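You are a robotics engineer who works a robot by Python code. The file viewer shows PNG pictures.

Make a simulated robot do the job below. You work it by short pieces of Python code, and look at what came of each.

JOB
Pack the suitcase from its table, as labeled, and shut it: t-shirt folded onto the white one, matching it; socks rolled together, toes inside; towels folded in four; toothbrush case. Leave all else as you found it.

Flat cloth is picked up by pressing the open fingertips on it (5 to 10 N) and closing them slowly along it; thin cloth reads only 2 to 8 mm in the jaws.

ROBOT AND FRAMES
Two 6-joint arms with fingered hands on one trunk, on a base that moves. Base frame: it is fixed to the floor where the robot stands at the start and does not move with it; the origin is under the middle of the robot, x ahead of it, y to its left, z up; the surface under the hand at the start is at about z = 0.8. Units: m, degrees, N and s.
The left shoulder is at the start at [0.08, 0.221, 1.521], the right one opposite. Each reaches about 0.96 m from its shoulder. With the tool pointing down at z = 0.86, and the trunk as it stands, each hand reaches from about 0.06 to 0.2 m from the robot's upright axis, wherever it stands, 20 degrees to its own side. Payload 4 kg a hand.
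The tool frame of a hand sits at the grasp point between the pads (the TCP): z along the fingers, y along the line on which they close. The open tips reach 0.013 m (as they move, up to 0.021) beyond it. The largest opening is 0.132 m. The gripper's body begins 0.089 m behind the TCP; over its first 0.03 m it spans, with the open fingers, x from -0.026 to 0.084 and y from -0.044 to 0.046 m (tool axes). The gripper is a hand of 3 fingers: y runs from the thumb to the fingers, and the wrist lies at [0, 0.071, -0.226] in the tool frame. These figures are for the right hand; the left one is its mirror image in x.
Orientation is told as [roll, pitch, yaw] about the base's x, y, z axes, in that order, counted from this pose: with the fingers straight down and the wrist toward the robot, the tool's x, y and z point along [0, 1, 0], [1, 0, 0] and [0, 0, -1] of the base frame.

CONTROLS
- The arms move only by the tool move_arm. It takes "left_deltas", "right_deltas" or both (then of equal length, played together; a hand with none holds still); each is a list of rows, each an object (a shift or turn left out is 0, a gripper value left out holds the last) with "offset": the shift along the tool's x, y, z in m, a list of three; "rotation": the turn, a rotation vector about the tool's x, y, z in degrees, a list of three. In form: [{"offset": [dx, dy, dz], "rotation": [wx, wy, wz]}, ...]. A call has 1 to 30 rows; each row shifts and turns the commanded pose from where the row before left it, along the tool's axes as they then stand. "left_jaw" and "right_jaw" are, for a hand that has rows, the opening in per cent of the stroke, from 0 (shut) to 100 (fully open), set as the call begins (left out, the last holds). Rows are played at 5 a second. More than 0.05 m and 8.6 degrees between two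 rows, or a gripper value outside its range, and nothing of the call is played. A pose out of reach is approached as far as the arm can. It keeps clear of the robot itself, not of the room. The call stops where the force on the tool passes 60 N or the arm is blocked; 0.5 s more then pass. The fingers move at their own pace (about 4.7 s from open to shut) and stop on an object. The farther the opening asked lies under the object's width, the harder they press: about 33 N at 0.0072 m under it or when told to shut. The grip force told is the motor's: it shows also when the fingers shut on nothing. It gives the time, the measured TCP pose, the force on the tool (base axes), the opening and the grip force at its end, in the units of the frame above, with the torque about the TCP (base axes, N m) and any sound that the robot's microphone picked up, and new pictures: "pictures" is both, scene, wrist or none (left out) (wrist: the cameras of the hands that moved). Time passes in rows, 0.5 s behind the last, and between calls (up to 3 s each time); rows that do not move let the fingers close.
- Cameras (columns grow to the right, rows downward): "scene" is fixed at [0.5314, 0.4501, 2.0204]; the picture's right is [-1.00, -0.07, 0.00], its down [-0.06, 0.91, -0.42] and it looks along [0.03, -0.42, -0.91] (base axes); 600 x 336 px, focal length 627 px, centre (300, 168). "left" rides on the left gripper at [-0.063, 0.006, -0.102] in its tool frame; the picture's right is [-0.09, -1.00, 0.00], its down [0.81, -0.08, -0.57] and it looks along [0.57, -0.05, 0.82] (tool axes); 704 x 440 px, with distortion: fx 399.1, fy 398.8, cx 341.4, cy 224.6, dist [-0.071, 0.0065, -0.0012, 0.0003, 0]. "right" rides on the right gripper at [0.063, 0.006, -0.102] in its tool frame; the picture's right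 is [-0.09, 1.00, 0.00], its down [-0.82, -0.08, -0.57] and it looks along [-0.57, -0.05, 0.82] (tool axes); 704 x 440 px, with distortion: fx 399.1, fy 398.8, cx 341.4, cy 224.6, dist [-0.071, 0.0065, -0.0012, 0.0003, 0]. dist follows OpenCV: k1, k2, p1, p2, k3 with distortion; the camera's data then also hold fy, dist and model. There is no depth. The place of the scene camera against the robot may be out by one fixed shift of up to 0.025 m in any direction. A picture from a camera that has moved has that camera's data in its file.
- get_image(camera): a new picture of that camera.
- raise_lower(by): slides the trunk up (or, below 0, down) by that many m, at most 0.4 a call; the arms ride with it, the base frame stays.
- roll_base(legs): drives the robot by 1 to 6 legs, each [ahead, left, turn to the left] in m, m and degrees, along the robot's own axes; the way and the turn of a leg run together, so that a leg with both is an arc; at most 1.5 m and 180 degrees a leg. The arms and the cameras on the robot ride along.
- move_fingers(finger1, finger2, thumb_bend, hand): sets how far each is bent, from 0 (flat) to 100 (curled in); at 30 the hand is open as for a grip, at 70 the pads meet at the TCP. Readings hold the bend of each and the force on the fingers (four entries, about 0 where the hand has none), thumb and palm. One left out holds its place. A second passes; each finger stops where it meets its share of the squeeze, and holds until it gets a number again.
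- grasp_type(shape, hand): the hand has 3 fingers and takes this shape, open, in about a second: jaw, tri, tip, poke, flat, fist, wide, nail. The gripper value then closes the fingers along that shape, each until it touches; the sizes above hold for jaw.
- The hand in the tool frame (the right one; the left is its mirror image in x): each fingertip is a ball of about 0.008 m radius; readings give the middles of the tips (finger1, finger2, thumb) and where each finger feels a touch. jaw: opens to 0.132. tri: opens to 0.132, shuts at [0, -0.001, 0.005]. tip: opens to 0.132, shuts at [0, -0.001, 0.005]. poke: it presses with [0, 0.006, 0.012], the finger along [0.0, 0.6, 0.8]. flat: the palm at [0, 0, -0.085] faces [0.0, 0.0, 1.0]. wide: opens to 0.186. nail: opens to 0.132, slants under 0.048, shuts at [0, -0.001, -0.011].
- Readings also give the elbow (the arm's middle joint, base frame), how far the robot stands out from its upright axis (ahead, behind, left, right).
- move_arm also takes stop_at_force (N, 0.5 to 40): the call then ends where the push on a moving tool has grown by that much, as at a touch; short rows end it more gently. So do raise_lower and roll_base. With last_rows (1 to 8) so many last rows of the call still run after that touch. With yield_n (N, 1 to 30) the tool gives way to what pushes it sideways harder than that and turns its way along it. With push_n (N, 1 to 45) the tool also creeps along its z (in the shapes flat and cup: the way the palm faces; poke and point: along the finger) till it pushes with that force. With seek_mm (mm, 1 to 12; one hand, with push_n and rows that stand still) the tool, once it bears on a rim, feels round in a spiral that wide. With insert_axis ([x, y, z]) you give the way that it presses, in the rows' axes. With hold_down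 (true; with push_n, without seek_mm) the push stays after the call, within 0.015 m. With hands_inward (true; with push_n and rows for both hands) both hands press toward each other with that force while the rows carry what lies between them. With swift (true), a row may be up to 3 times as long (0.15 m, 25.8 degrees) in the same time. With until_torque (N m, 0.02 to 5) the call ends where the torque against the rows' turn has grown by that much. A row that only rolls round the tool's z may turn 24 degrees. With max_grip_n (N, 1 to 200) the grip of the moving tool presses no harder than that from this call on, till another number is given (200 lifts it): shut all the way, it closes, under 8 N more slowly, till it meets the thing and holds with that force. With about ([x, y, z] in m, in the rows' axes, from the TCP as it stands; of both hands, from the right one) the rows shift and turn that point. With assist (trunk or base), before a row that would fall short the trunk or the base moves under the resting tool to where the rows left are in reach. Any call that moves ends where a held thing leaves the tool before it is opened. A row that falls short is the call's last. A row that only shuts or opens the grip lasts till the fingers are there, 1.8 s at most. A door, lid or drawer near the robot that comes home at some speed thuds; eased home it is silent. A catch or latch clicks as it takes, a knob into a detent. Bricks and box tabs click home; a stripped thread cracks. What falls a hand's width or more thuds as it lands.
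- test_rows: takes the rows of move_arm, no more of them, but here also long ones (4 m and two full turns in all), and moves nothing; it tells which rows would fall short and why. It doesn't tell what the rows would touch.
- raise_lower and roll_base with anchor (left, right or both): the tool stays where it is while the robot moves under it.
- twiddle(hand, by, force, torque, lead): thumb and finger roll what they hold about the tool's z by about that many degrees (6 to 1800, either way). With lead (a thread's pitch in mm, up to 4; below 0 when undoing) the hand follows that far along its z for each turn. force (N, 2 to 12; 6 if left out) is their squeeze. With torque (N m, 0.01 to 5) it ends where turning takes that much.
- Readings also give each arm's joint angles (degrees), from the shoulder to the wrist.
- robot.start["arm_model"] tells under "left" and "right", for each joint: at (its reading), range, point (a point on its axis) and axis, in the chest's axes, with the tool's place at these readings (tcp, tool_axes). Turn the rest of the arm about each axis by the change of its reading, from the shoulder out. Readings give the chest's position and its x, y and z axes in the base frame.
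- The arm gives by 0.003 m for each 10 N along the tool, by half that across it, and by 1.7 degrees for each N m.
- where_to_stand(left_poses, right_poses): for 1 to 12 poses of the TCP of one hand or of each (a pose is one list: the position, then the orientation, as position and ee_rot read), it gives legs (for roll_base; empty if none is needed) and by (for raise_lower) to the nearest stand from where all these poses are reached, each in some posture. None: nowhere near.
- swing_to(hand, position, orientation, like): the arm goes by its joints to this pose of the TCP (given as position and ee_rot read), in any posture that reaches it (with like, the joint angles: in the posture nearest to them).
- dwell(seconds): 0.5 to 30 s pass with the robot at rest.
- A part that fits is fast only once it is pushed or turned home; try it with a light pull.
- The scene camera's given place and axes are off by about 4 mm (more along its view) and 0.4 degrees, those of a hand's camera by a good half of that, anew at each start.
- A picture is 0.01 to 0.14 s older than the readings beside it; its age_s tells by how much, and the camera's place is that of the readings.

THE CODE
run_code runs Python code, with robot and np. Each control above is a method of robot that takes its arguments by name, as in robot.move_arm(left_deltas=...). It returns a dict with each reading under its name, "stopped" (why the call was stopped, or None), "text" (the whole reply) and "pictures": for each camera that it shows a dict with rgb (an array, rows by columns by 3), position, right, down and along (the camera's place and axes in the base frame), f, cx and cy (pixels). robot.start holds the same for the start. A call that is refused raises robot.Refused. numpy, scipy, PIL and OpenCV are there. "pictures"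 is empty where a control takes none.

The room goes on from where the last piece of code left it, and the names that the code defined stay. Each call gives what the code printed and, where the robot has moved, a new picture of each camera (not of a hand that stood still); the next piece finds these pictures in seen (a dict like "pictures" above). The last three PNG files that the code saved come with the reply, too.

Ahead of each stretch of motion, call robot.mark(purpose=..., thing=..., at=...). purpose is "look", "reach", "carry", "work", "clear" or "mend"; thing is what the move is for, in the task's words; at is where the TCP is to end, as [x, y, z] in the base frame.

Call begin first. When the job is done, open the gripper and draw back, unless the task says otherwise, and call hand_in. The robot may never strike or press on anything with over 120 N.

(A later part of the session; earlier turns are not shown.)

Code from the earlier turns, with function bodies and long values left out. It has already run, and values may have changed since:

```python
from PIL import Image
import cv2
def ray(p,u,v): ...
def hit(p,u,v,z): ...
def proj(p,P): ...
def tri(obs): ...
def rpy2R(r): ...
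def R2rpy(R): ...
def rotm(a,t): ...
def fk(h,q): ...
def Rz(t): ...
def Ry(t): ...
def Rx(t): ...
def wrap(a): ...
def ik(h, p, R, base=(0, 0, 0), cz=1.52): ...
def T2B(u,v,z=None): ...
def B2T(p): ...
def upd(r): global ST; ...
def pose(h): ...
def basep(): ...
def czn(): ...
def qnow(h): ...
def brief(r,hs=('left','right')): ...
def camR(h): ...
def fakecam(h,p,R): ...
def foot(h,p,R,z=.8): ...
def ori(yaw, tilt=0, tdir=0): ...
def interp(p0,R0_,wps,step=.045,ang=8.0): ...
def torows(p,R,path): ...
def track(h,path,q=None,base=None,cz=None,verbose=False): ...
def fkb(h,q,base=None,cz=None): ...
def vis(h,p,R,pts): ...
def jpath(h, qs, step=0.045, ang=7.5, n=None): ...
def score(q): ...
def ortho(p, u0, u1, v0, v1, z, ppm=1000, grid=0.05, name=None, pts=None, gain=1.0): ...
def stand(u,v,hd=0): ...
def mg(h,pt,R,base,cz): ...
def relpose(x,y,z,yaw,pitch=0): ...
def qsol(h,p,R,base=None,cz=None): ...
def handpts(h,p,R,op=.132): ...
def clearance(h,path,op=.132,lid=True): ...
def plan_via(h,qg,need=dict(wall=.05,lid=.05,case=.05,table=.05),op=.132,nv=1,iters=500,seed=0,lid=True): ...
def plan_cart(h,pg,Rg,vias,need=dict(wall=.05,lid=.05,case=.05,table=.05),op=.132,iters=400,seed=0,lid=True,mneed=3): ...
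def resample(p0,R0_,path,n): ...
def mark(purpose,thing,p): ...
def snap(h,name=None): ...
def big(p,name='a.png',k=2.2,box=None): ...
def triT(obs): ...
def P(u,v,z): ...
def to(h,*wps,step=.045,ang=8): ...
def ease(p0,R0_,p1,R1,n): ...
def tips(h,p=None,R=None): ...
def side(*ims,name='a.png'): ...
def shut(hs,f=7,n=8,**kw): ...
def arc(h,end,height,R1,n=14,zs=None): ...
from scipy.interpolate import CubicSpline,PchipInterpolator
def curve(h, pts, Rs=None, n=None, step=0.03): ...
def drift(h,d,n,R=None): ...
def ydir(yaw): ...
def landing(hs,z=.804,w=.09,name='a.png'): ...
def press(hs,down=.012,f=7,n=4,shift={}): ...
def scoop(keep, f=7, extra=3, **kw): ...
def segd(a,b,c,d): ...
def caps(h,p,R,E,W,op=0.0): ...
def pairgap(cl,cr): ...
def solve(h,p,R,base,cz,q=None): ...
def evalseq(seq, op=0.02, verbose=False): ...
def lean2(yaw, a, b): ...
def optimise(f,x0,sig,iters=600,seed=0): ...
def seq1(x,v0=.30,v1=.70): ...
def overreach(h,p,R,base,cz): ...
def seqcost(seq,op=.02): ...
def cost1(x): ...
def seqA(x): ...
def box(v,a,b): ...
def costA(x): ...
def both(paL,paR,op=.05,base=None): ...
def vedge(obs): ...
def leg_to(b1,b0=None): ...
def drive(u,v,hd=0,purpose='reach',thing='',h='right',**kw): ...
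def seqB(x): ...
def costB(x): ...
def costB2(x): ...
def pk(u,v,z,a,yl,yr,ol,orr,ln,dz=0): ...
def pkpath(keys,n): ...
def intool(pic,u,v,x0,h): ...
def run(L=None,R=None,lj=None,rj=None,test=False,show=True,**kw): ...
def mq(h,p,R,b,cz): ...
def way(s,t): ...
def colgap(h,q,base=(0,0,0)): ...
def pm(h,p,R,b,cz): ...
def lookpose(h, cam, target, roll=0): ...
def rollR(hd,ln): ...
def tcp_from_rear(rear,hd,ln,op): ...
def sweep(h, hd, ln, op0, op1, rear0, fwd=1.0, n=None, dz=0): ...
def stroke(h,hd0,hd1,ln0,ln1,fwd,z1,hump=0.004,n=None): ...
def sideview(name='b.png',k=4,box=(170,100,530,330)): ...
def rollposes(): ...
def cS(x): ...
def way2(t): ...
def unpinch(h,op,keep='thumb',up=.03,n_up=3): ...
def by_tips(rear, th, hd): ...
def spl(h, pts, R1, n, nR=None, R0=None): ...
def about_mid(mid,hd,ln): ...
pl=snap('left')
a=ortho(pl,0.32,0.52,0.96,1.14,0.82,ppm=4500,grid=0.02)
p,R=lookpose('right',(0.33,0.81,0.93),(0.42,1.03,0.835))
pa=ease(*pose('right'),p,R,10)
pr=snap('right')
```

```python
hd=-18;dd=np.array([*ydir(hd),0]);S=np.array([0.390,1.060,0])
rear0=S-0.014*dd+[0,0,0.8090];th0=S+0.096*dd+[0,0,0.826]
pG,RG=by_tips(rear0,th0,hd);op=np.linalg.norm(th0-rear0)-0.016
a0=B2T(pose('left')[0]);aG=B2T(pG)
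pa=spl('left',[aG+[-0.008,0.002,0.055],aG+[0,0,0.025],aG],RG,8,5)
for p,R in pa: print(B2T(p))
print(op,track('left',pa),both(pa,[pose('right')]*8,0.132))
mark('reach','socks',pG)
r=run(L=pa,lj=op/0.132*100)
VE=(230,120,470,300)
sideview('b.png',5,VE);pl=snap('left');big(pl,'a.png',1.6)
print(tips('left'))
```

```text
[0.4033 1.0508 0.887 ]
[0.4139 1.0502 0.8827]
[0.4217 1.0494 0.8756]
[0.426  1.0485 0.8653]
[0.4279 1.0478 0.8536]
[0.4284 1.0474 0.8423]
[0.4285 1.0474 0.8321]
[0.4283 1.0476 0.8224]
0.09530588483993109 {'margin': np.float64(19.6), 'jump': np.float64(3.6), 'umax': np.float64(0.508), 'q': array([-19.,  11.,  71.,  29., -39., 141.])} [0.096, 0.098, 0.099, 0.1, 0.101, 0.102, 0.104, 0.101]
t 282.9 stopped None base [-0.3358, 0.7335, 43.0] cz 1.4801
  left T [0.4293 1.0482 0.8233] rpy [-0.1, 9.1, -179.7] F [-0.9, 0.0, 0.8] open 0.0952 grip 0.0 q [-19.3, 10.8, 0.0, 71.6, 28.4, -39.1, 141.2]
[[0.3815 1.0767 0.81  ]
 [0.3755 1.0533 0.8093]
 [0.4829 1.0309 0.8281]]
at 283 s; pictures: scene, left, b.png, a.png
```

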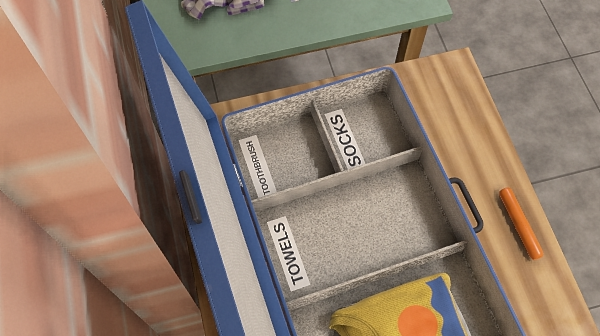

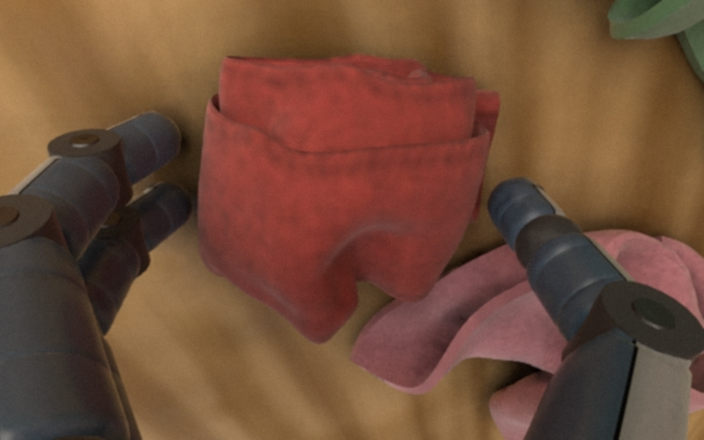

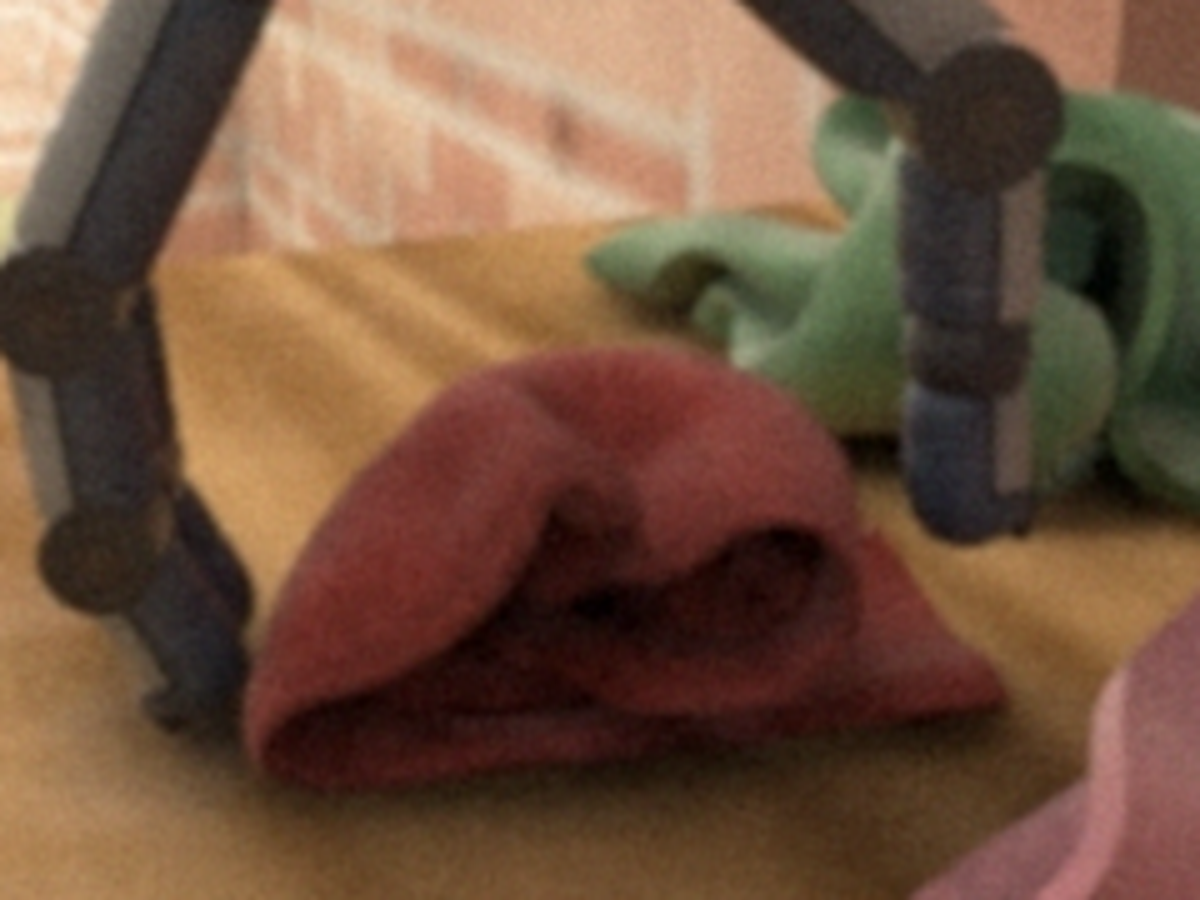

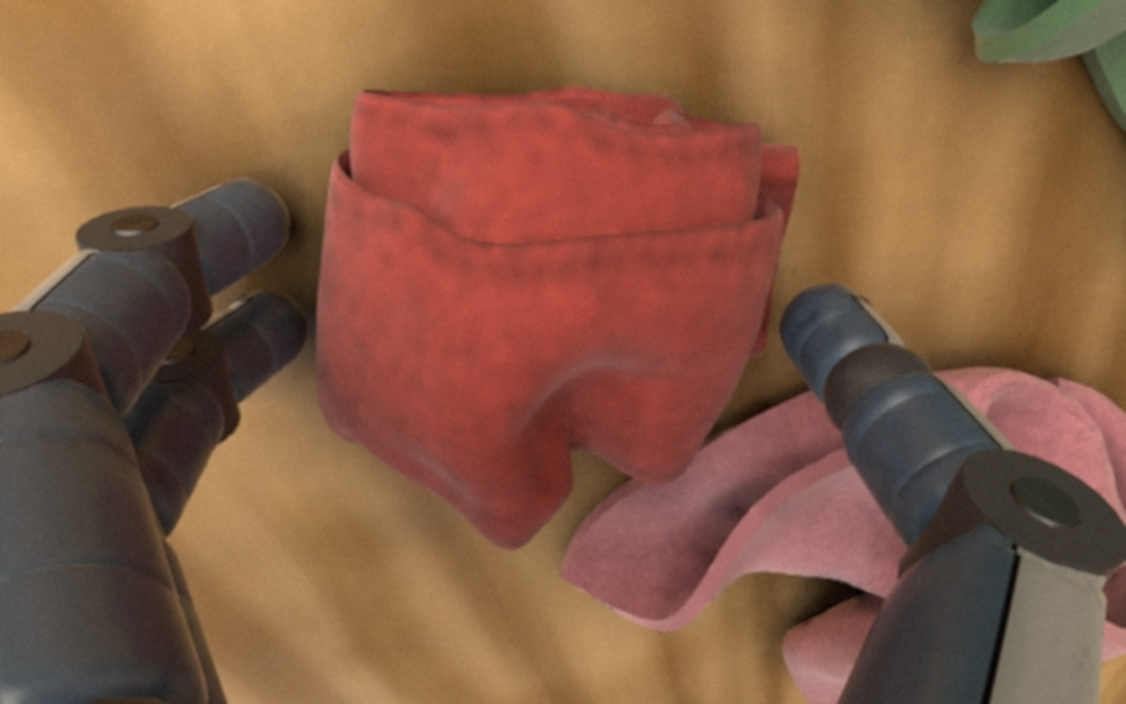

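```python
tp=tips('left');rear0=(tp[0]+tp[1])/2;rear0[2]=0.809;th0=tp[2].copy();th0[2]=0.8265
lat=np.array([*ydir(hd+90),0])
rear1=rear0+dd*0.006+lat*0.006;w1=0.042
th1=rear1+dd*np.sqrt(w1**2-0.013**2)+[0,0,0.013]
n=13;pa=[]
for i in range(1,n+1):
    t=i/n;off=lat*0.006*(min(1,3*t)-t)
    pa.append(by_tips(rear0+(rear1-rear0)*t+off,th0+(th1-th0)*t+off,hd))
mark('work','socks',pa[-1][0])
r=run(L=pa,lj=(w1-0.016)/0.132*100)
sideview('b.png',5,VE);pl=snap('left');big(pl,'a.png',1.6)
print(tips('left'))
```

```text
t 286.1 stopped None base [-0.3358, 0.7335, 43.0] cz 1.4801
  left T [0.4024 1.0633 0.82  ] rpy [0.1, 18.2, -179.7] F [-1.4, 0.3, 0.0] open 0.0183 grip 0.6 q [-14.7, 3.1, 0.0, 77.3, 45.6, -34.2, 124.0]
[[0.3926 1.0792 0.8092]
 [0.3857 1.0559 0.8103]
 [0.4179 1.0583 0.8214]]
at 286 s; pictures: scene, left, b.png, a.png
```

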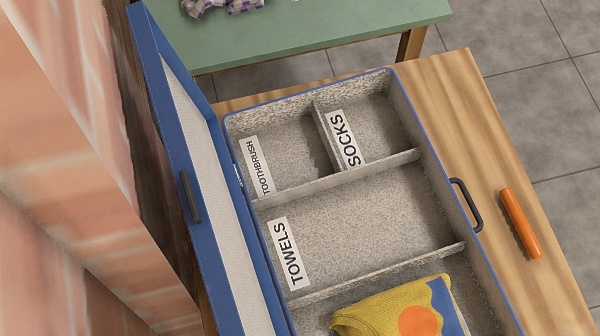

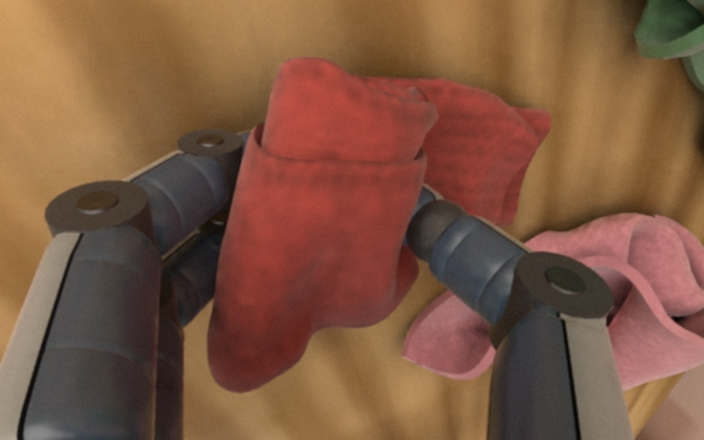

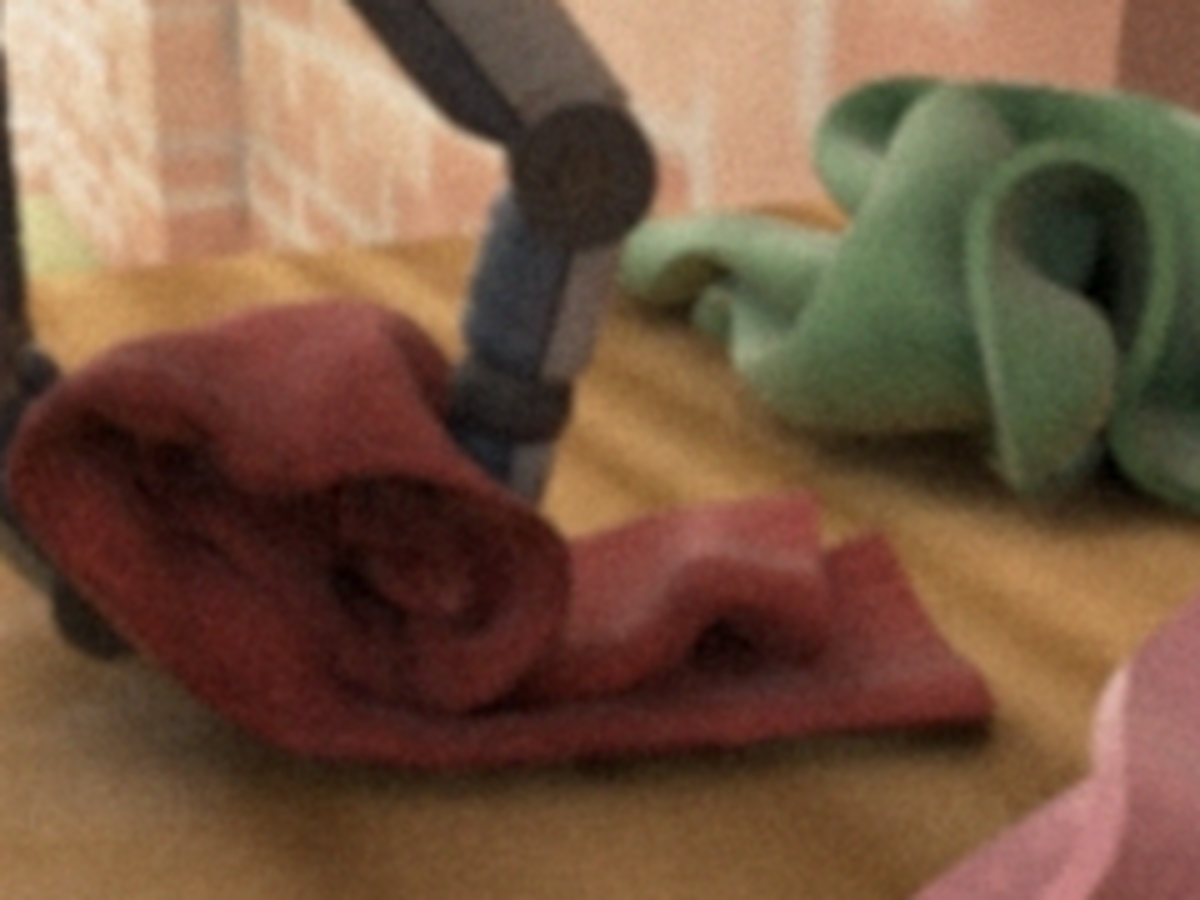

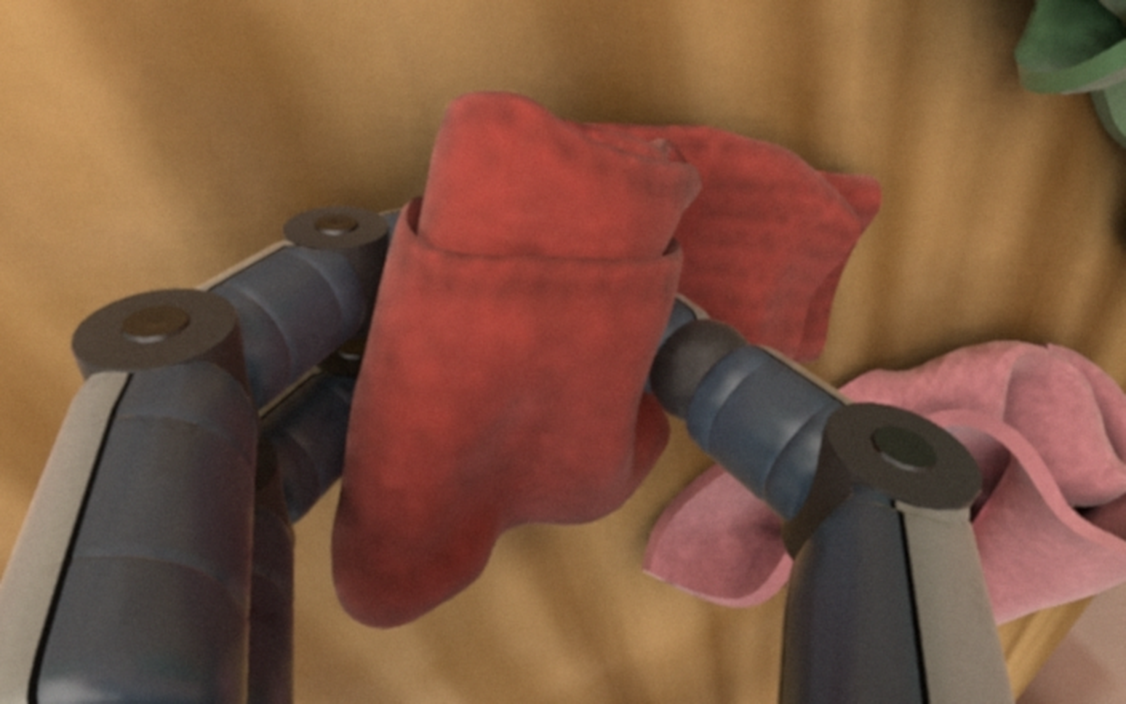

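```python
tp=tips('left');th0=tp[2].copy();w=0.033
th1=th0-dd*0.062;th1[2]=0.823
n=9;pa=[]
for i in range(1,n+1):
    t=i/n;ln=18-60*t;th=th0+(th1-th0)*t
    re=th-(dd*np.cos(np.radians(ln))+[0,0,np.sin(np.radians(ln))])*w
    pa.append(by_tips(re,th,hd))
print(track('left',pa),B2T(pa[-1][0]),both(pa,[pose('right')]*n,0.132))
mark('work','socks',pa[-1][0])
r=run(L=pa)
VE=(150,110,430,320)
sideview('b.png',5,VE);pl=snap('left');big(pl,'a.png',1.6)
print(tips('left'))
```

```text
{'margin': np.float64(11.3), 'jump': np.float64(11.8), 'umax': np.float64(0.504), 'q': array([-23.,  34.,  39.,  -1., -75., 161.])} [0.3505 1.0802 0.8378] [0.097, 0.101, 0.105, 0.108, 0.111, 0.113, 0.11, 0.104, 0.098]
t 288.9 stopped None base [-0.3358, 0.7335, 43.0] cz 1.4801
  left T [0.3507 1.0797 0.8368] rpy [0.1, -42.4, -179.8] F [0.9, 0.1, -1.2] open 0.018 grip 0.9 q [-23.7, 33.9, 0.0, 38.8, -0.8, -74.8, 160.9]
[[0.3388 1.0963 0.8439]
 [0.3322 1.0735 0.8446]
 [0.3594 1.0768 0.8233]]
at 290 s; pictures: scene, left, b.png, a.png
```

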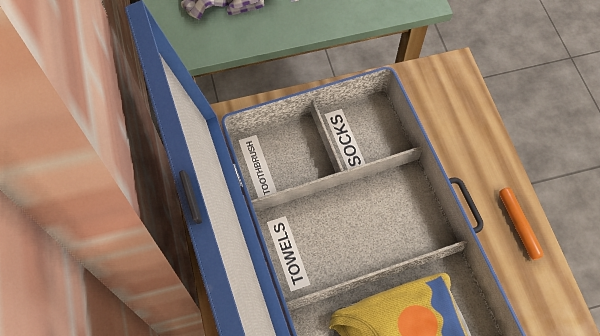

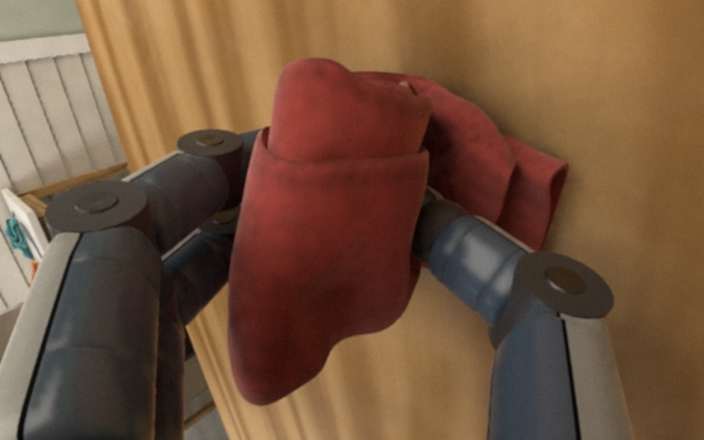

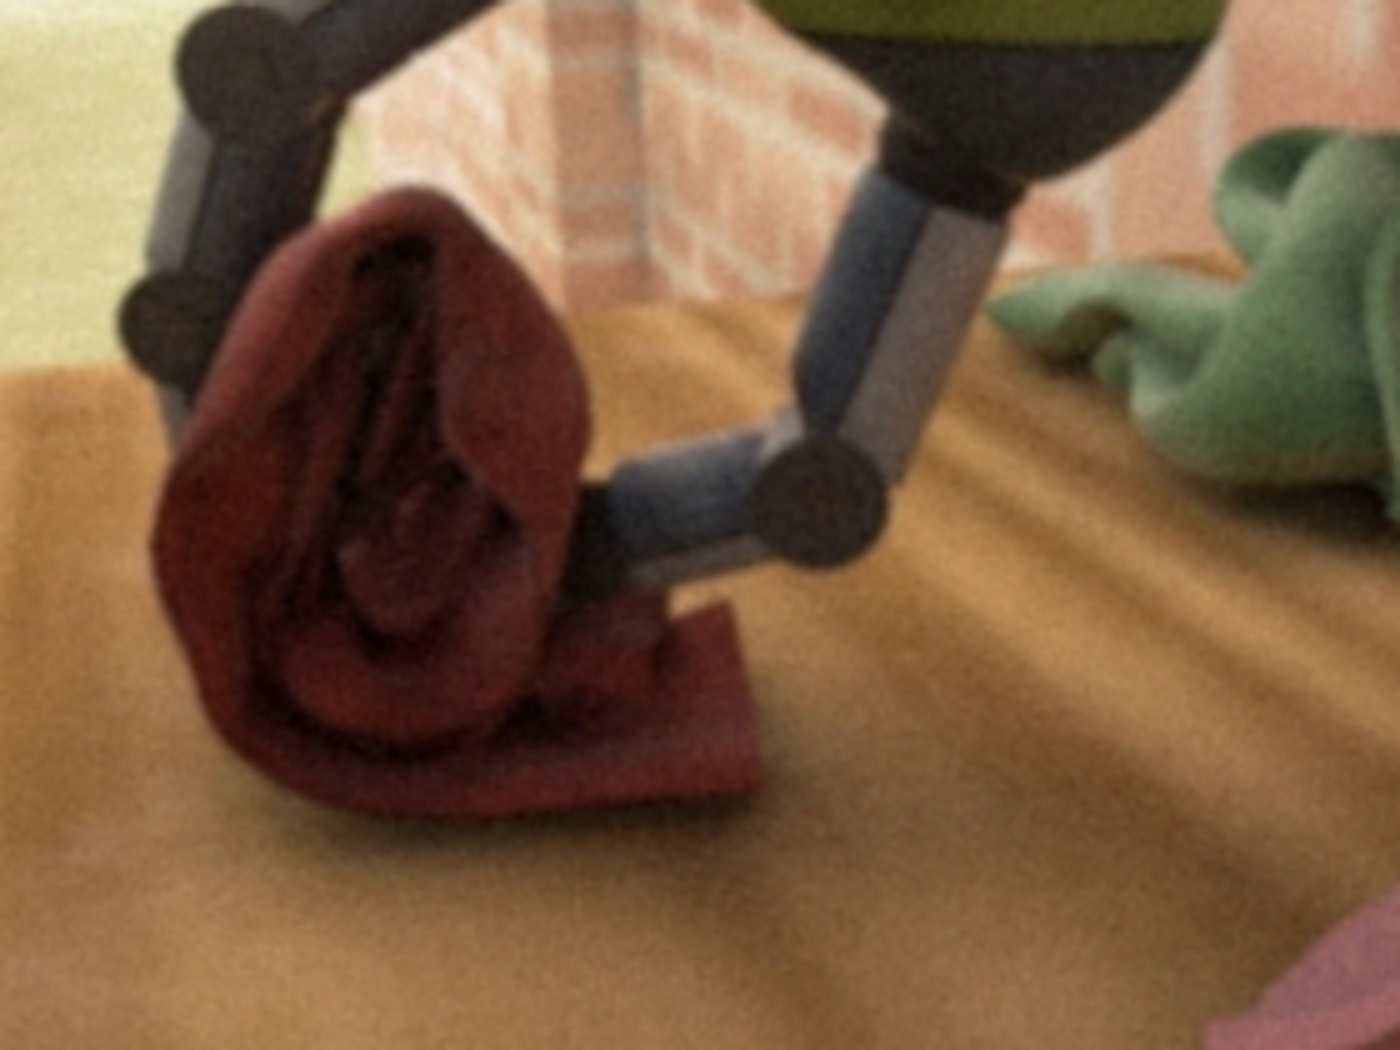

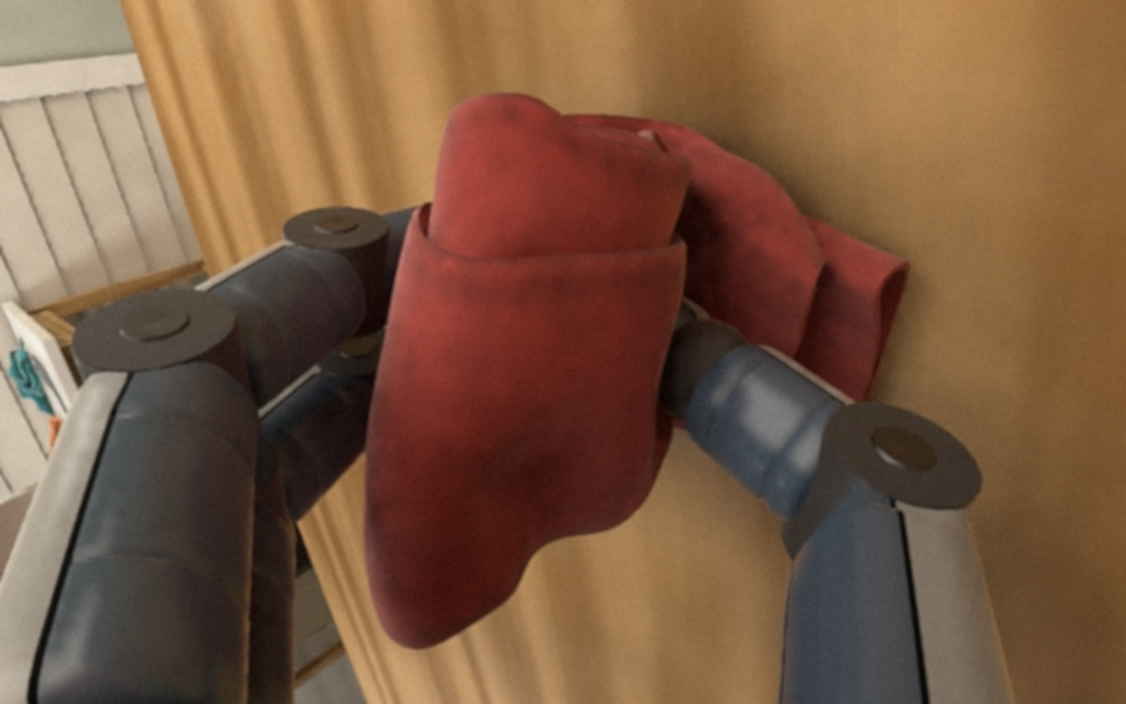

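```python
tp=tips('left');re0=(tp[0]+tp[1])/2
n=13;pa=[]
fs=PchipInterpolator([0,4,7,10,13],[0,0.002,0.012,0.033,0.052]);fz=PchipInterpolator([0,4,7,10,13],[re0[2],0.849,0.854,0.855,0.851])
tz=PchipInterpolator([0,3,7,13],[0.8233,0.826,0.836,0.846])
for i in range(1,n+1):
    w=min(0.033+0.0052*i,0.092);re=re0+dd*float(fs(i));re[2]=float(fz(i));dz=float(tz(i))-re[2]
    th=re+dd*np.sqrt(w*w-dz*dz)+[0,0,dz];pa.append(by_tips(re,th,hd))
    if i%2: print(re.round(3),th.round(3),np.degrees(np.arcsin(dz/w)).round())
print(track('left',pa),both(pa,[pose('right')]*n,0.132))
mark('work','socks',pa[-1][0])
r=run(L=pa,lj=0.078/0.132*100)
VE=(170,110,450,320)
sideview('b.png',5,VE);pl=snap('left');big(pl,'a.png',1.6)
print(tips('left'))
```

```text
[0.336 1.085 0.845] [0.366 1.075 0.824] -34.0
[0.337 1.085 0.848] [0.378 1.071 0.826] -26.0
[0.339 1.084 0.851] [0.392 1.066 0.831] -20.0
[0.347 1.081 0.854] [0.411 1.06  0.836] -15.0
[0.36  1.077 0.855] [0.434 1.053 0.84 ] -11.0
[0.373 1.073 0.854] [0.458 1.045 0.843] -7.0
[0.385 1.069 0.851] [0.472 1.04  0.846] -3.0
{'margin': np.float64(12.9), 'jump': np.float64(15.5), 'umax': np.float64(0.509), 'q': array([-20.,  17.,  71.,  16., -54., 152.])} [0.107, 0.113, 0.117, 0.117, 0.117, 0.115, 0.114, 0.112, 0.11, 0.108, 0.107, 0.107, 0.107]
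t 293.9 stopped None base [-0.3358, 0.7335, 43.0] cz 1.4801
  left T [0.4294 1.0543 0.8539] rpy [-0.1, -2.8, -179.8] F [-0.7, 1.4, -0.2] open 0.0772 grip 0.1 q [-20.8, 16.6, 0.0, 71.7, 16.3, -54.3, 152.2]
[[0.388  1.0797 0.8512]
 [0.3807 1.0568 0.8512]
 [0.4748 1.039  0.8471]]
at 294 s; pictures: scene, left, b.png, a.png
```

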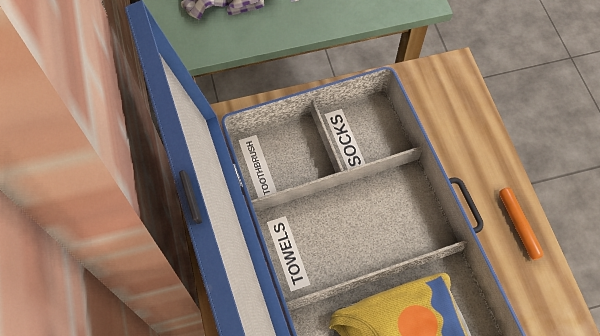

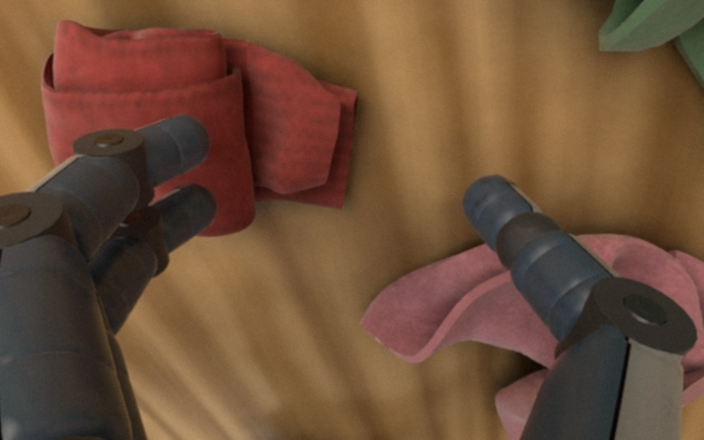

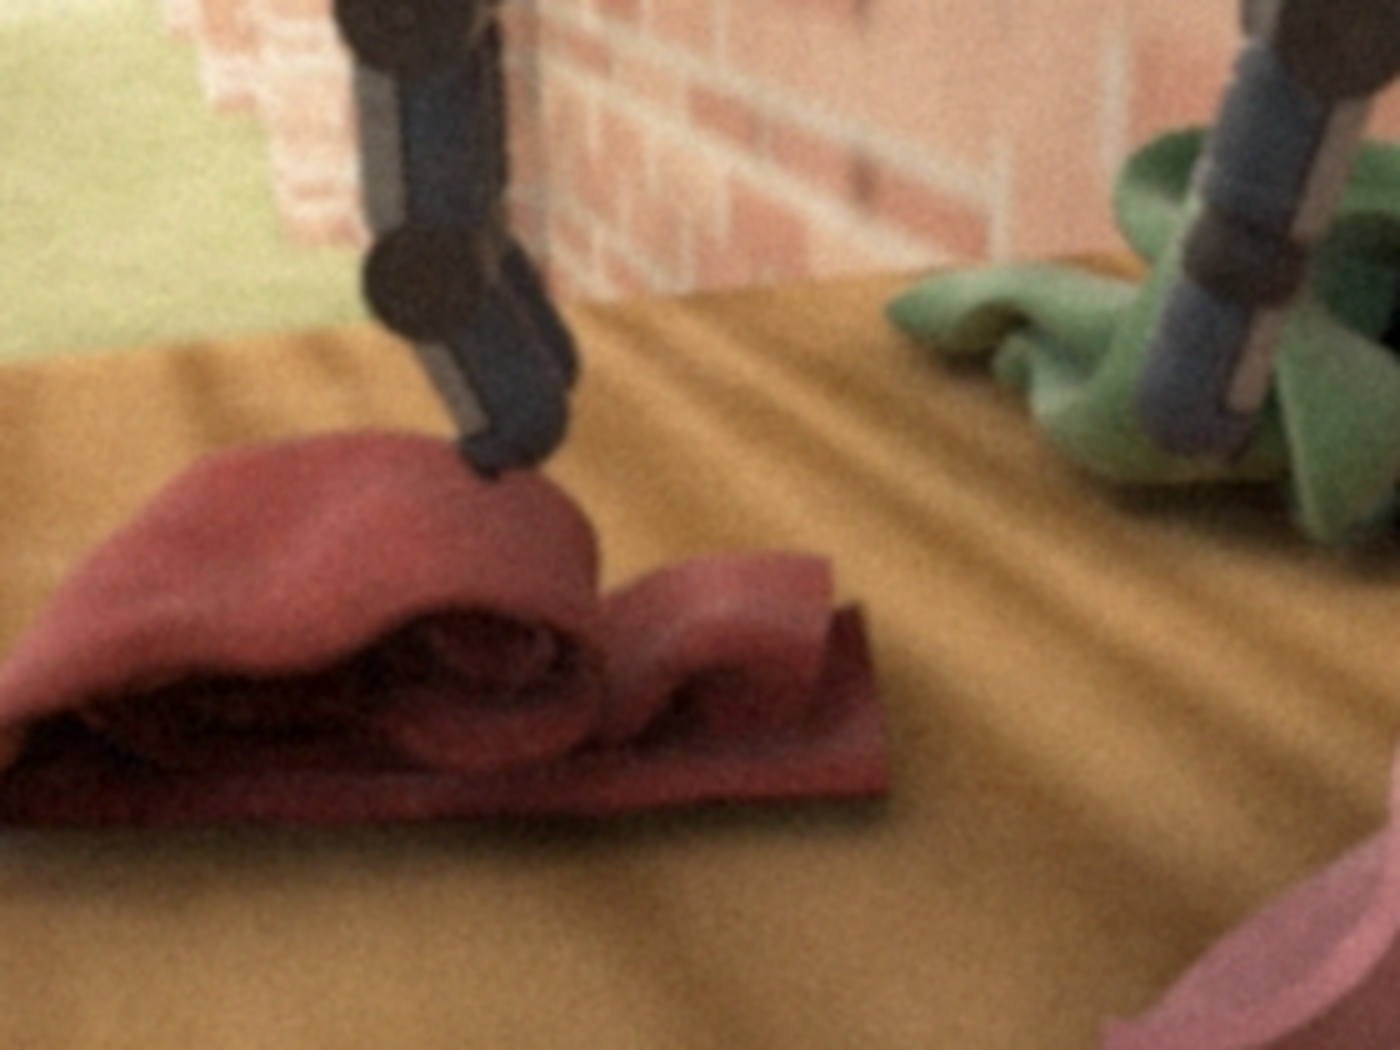

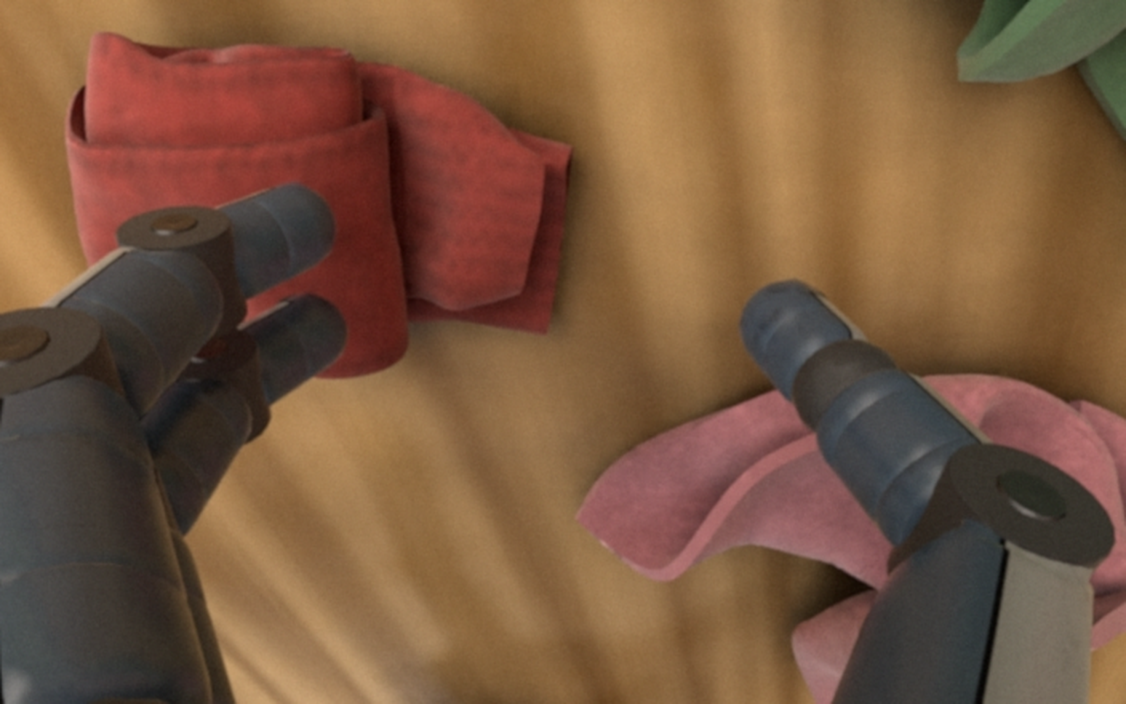

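```python
pr=snap('right');pl=snap('left')
sideview('b.png',5,(120,150,400,320))
a=ortho(pl,0.28,0.46,1.00,1.16,0.82,ppm=4500,grid=0.02);a.save('a.png')
print('B far crease',B2T(hit(pl,43,70,0.815)),'A far',B2T(hit(pl,57,22,0.815)))
print('front far',B2T(hit(pl,240,72,0.825)),'front near',triT([(pl,253,225),(pr,170+602/5,110+690/5)]))
print('cuff',B2T(hit(pl,356,92,0.806)),B2T(hit(pl,343,207,0.806)))
```

```text
B far crease [0.3269 1.1079 0.815 ] A far [0.3422 1.1208 0.815 ]
front far [0.4026 1.0914 0.825 ] front near (array([0.3847, 1.0314, 0.8222]), [0.0001, 0.0001])
cuff [0.4366 1.0717 0.806 ] [0.4207 1.023  0.806 ]
at 294 s; pictures: b.png, a.png
```

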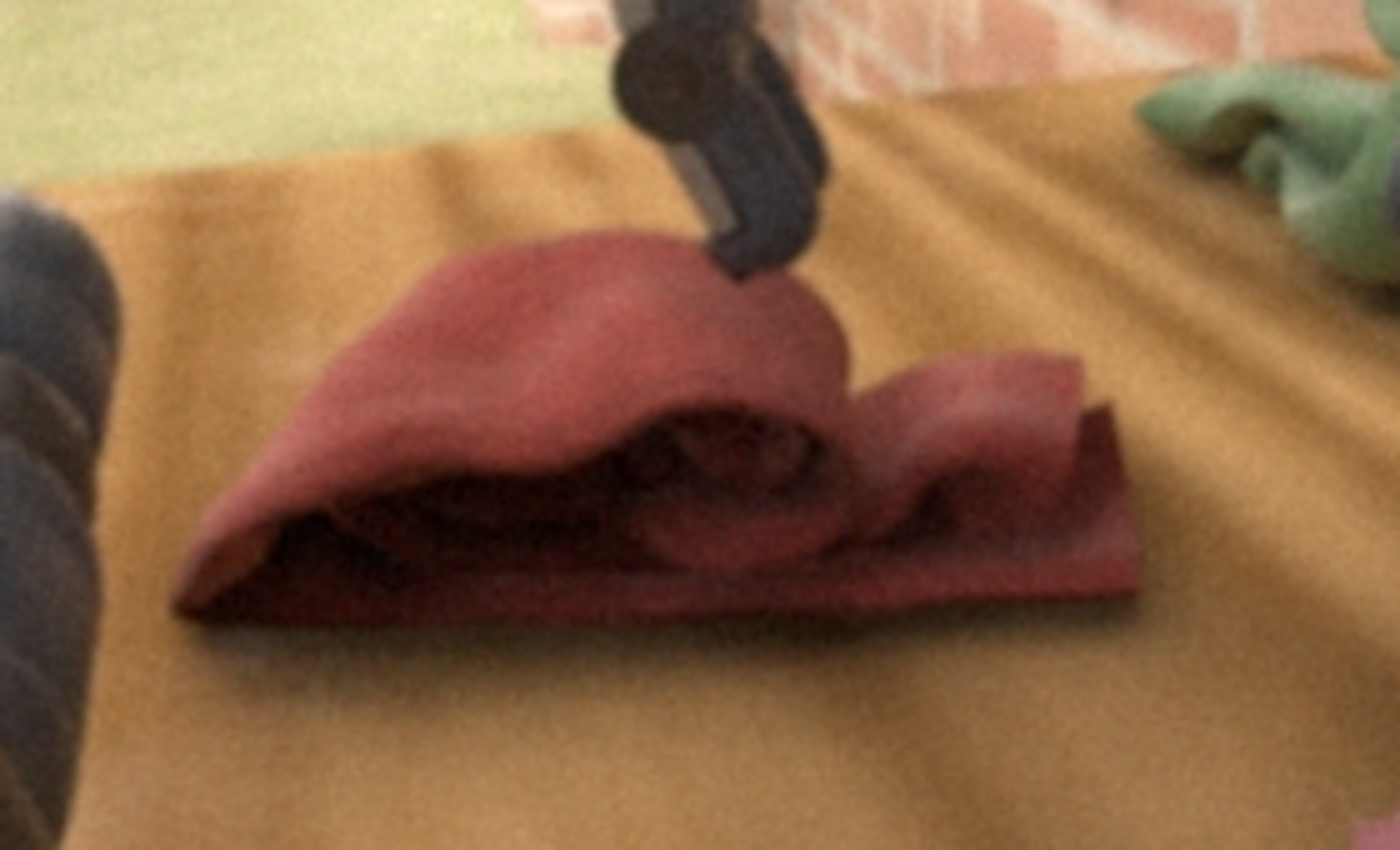

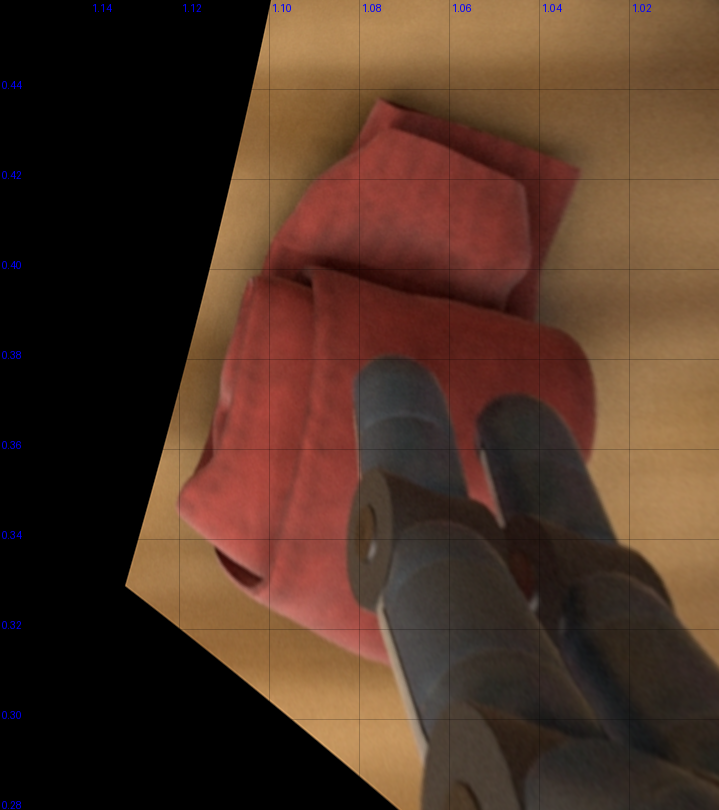

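```python
print(B2T(hit(pr,155.6,271.6,0.805)))
hd=-20;dd=np.array([*ydir(hd),0]);S=np.array([0.316,1.086,0])
rear0=S-0.014*dd+[0,0,0.8090];th0=S+0.095*dd+[0,0,0.829]
pG,RG=by_tips(rear0,th0,hd);op=np.linalg.norm(th0-rear0)-0.016
a0=B2T(pose('left')[0]);aG=B2T(pG)
pa=spl('left',[a0*0.6+aG*0.4+[0,0,0.022],aG+[0.004,0,0.028],aG],RG,8,6)
for p,R in pa: print(B2T(p),tips('left',p,R)[1].round(3))
print(op,track('left',pa),both(pa,[pose('right')]*8,0.132))
mark('mend','socks',pG)
r=run(L=pa,lj=op/0.132*100)
tp=tips('left');rear0=(tp[0]+tp[1])/2;rear0[2]=0.809;th0=tp[2].copy()
rear1=rear0+dd*0.004;w1=0.052
th1=rear1+dd*np.sqrt(w1**2-0.015**2)+[0,0,0.015]
n=11;pa=[]
for i in range(1,n+1):
    t=i/n;pa.append(by_tips(rear0+(rear1-rear0)*t,th0+(th1-th0)*t,hd))
mark('work','socks',pa[-1][0])
r=run(L=pa,lj=(w1-0.016)/0.132*100)
VE=(100,130,380,320)
sideview('b.png',5,VE);pl=snap('left');big(pl,'a.png',1.6)
print(tips('left'))
```

```text
[0.3017 1.0645 0.805 ]
[0.4188 1.0568 0.859 ] [0.37  1.059 0.854]
[0.4069 1.0596 0.8628] [0.359 1.063 0.856]
[0.3927 1.0632 0.864 ] [0.345 1.066 0.856]
[0.377  1.0673 0.862 ] [0.329 1.071 0.852]
[0.3631 1.071  0.8567] [0.316 1.074 0.845]
[0.3547 1.073  0.8481] [0.308 1.077 0.835]
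[0.3524 1.0732 0.8367] [0.306 1.077 0.823]
[0.3532 1.0725 0.8239] [0.306 1.076 0.811]
0.09481967334368029 {'margin': np.float64(21.6), 'jump': np.float64(4.5), 'umax': np.float64(0.499), 'q': array([-13.,  -1.,  85.,  35., -44., 132.])} [0.107, 0.108, 0.11, 0.115, 0.115, 0.11, 0.104, 0.097]
t 296.2 stopped None base [-0.3358, 0.7335, 43.0] cz 1.4801
  left T [0.3522 1.0726 0.8248] rpy [0.0, 10.2, 178.2] F [-1.0, 0.8, -0.4] open 0.0945 grip 0.1 q [-13.5, -1.1, 0.0, 85.8, 34.8, -44.6, 132.2]
t 298.9 stopped None base [-0.3358, 0.7335, 43.0] cz 1.4801
  left T [0.328  1.0821 0.8212] rpy [-0.1, 16.6, 178.1] F [-0.2, 0.3, -0.8] open 0.0177 grip 0.2 q [-8.9, -6.6, 0.0, 88.6, 47.6, -41.8, 118.8]
[[0.3187 1.0985 0.8108]
 [0.3102 1.0756 0.8113]
 [0.3444 1.0761 0.822 ]]
at 299 s; pictures: scene, left, b.png, a.png
```

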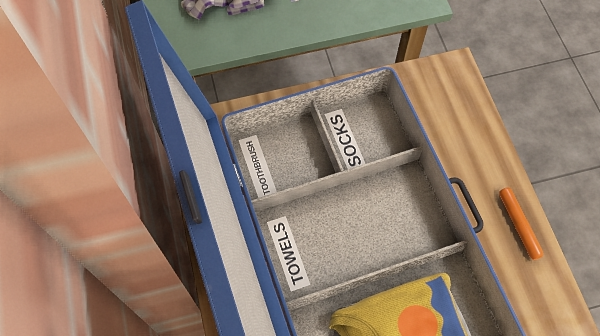

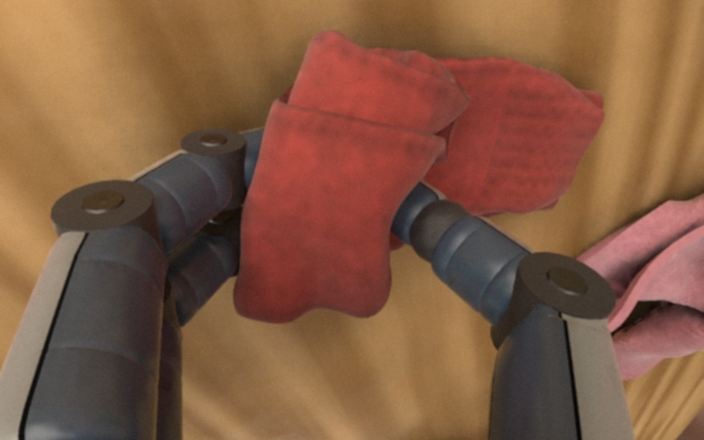

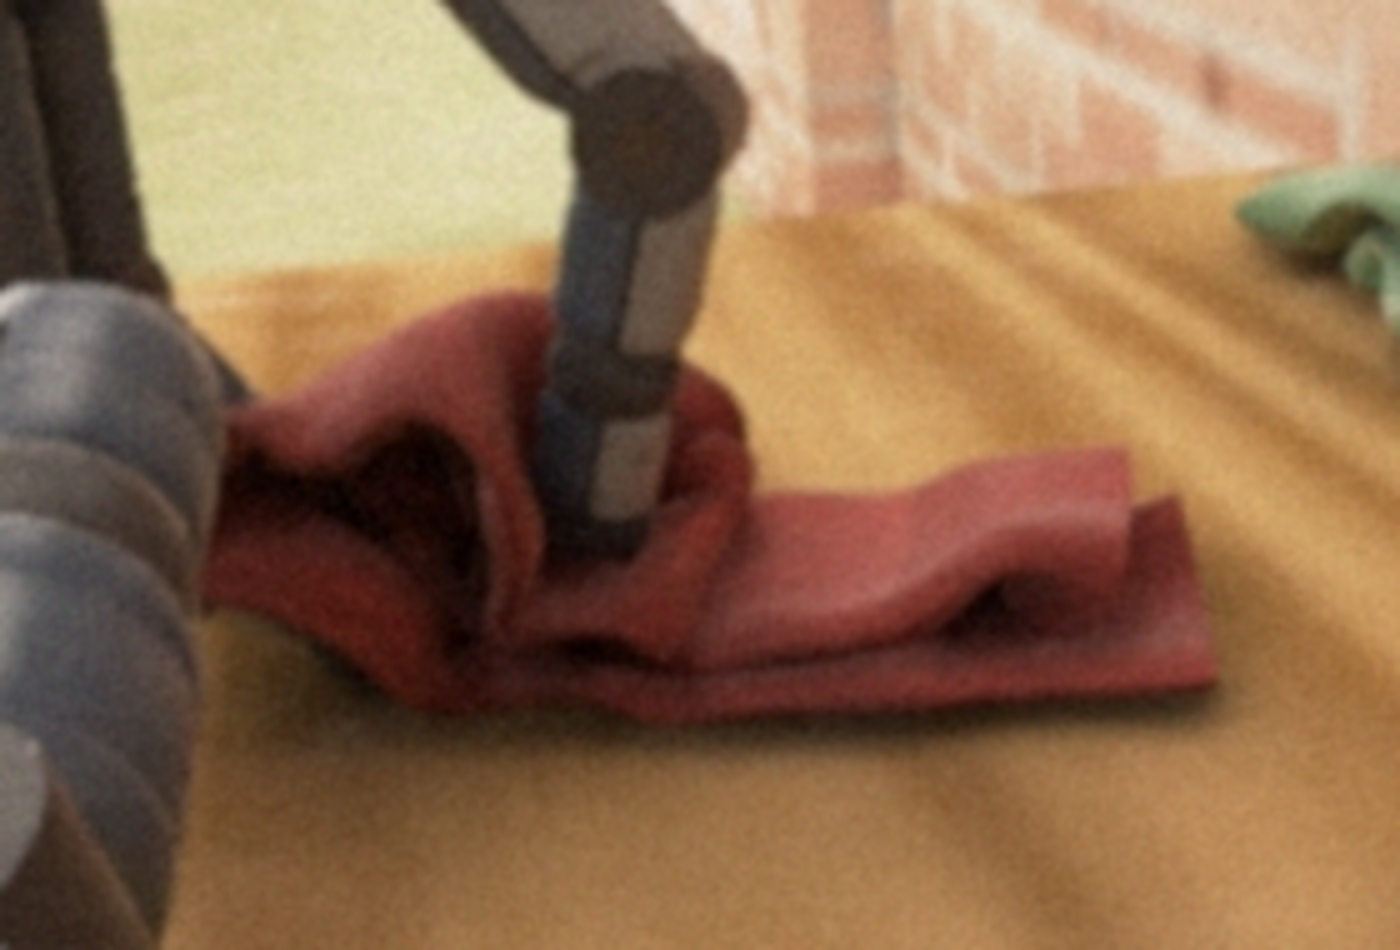

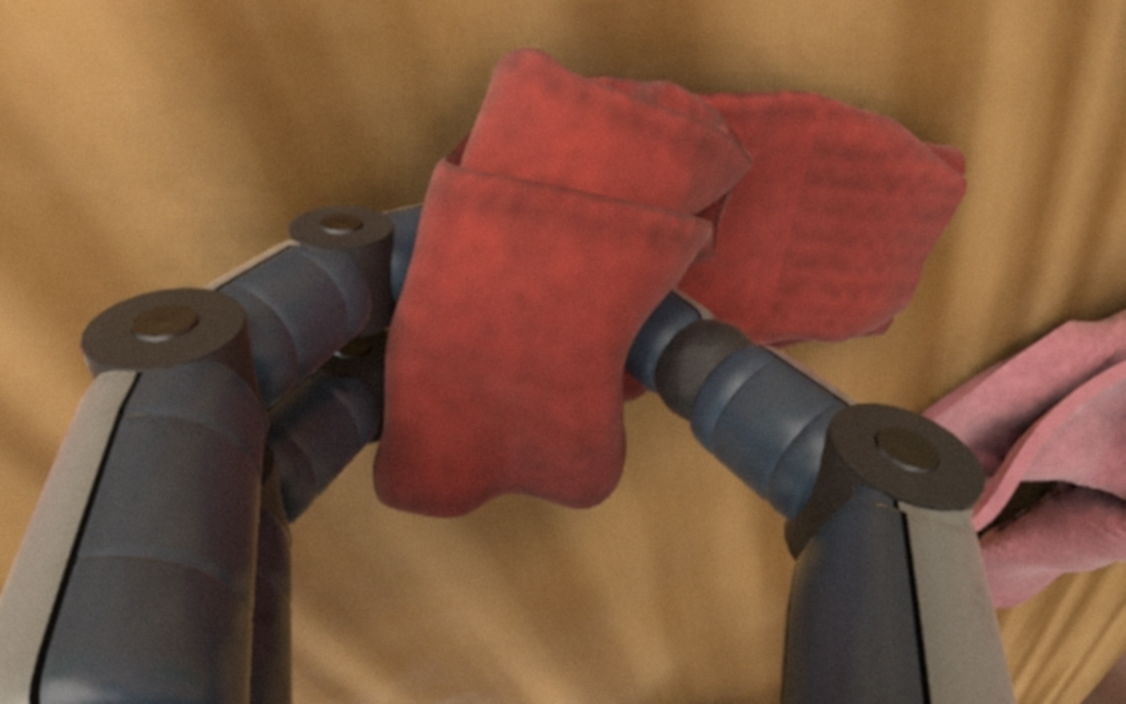

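```python
def avg(h,n=6):
    ps=[snap(h) for _ in range(n)];p=dict(ps[0]);p['rgb']=np.mean([q['rgb'].astype(float) for q in ps],0);return p
def show(p,name,k,box,gam=0.7):
    a=p['rgb'][box[1]:box[3],box[0]:box[2]].astype(np.float32)/255
    a=cv2.resize(a,None,fx=k,fy=k,interpolation=cv2.INTER_CUBIC)
    a=a+1.2*(a-cv2.GaussianBlur(a,(0,0),k*1.5))
    Image.fromarray((np.clip(a,0,1)**gam*255).astype(np.uint8)).save(name)
pr=avg('right',8);pl=avg('left',4)
show(pr,'b.png',9,(130,175,290,290),0.65)
show(pl,'a.png',4,(300,20,620,280),0.8)
```

```text
at 299 s; pictures: b.png, a.png
```

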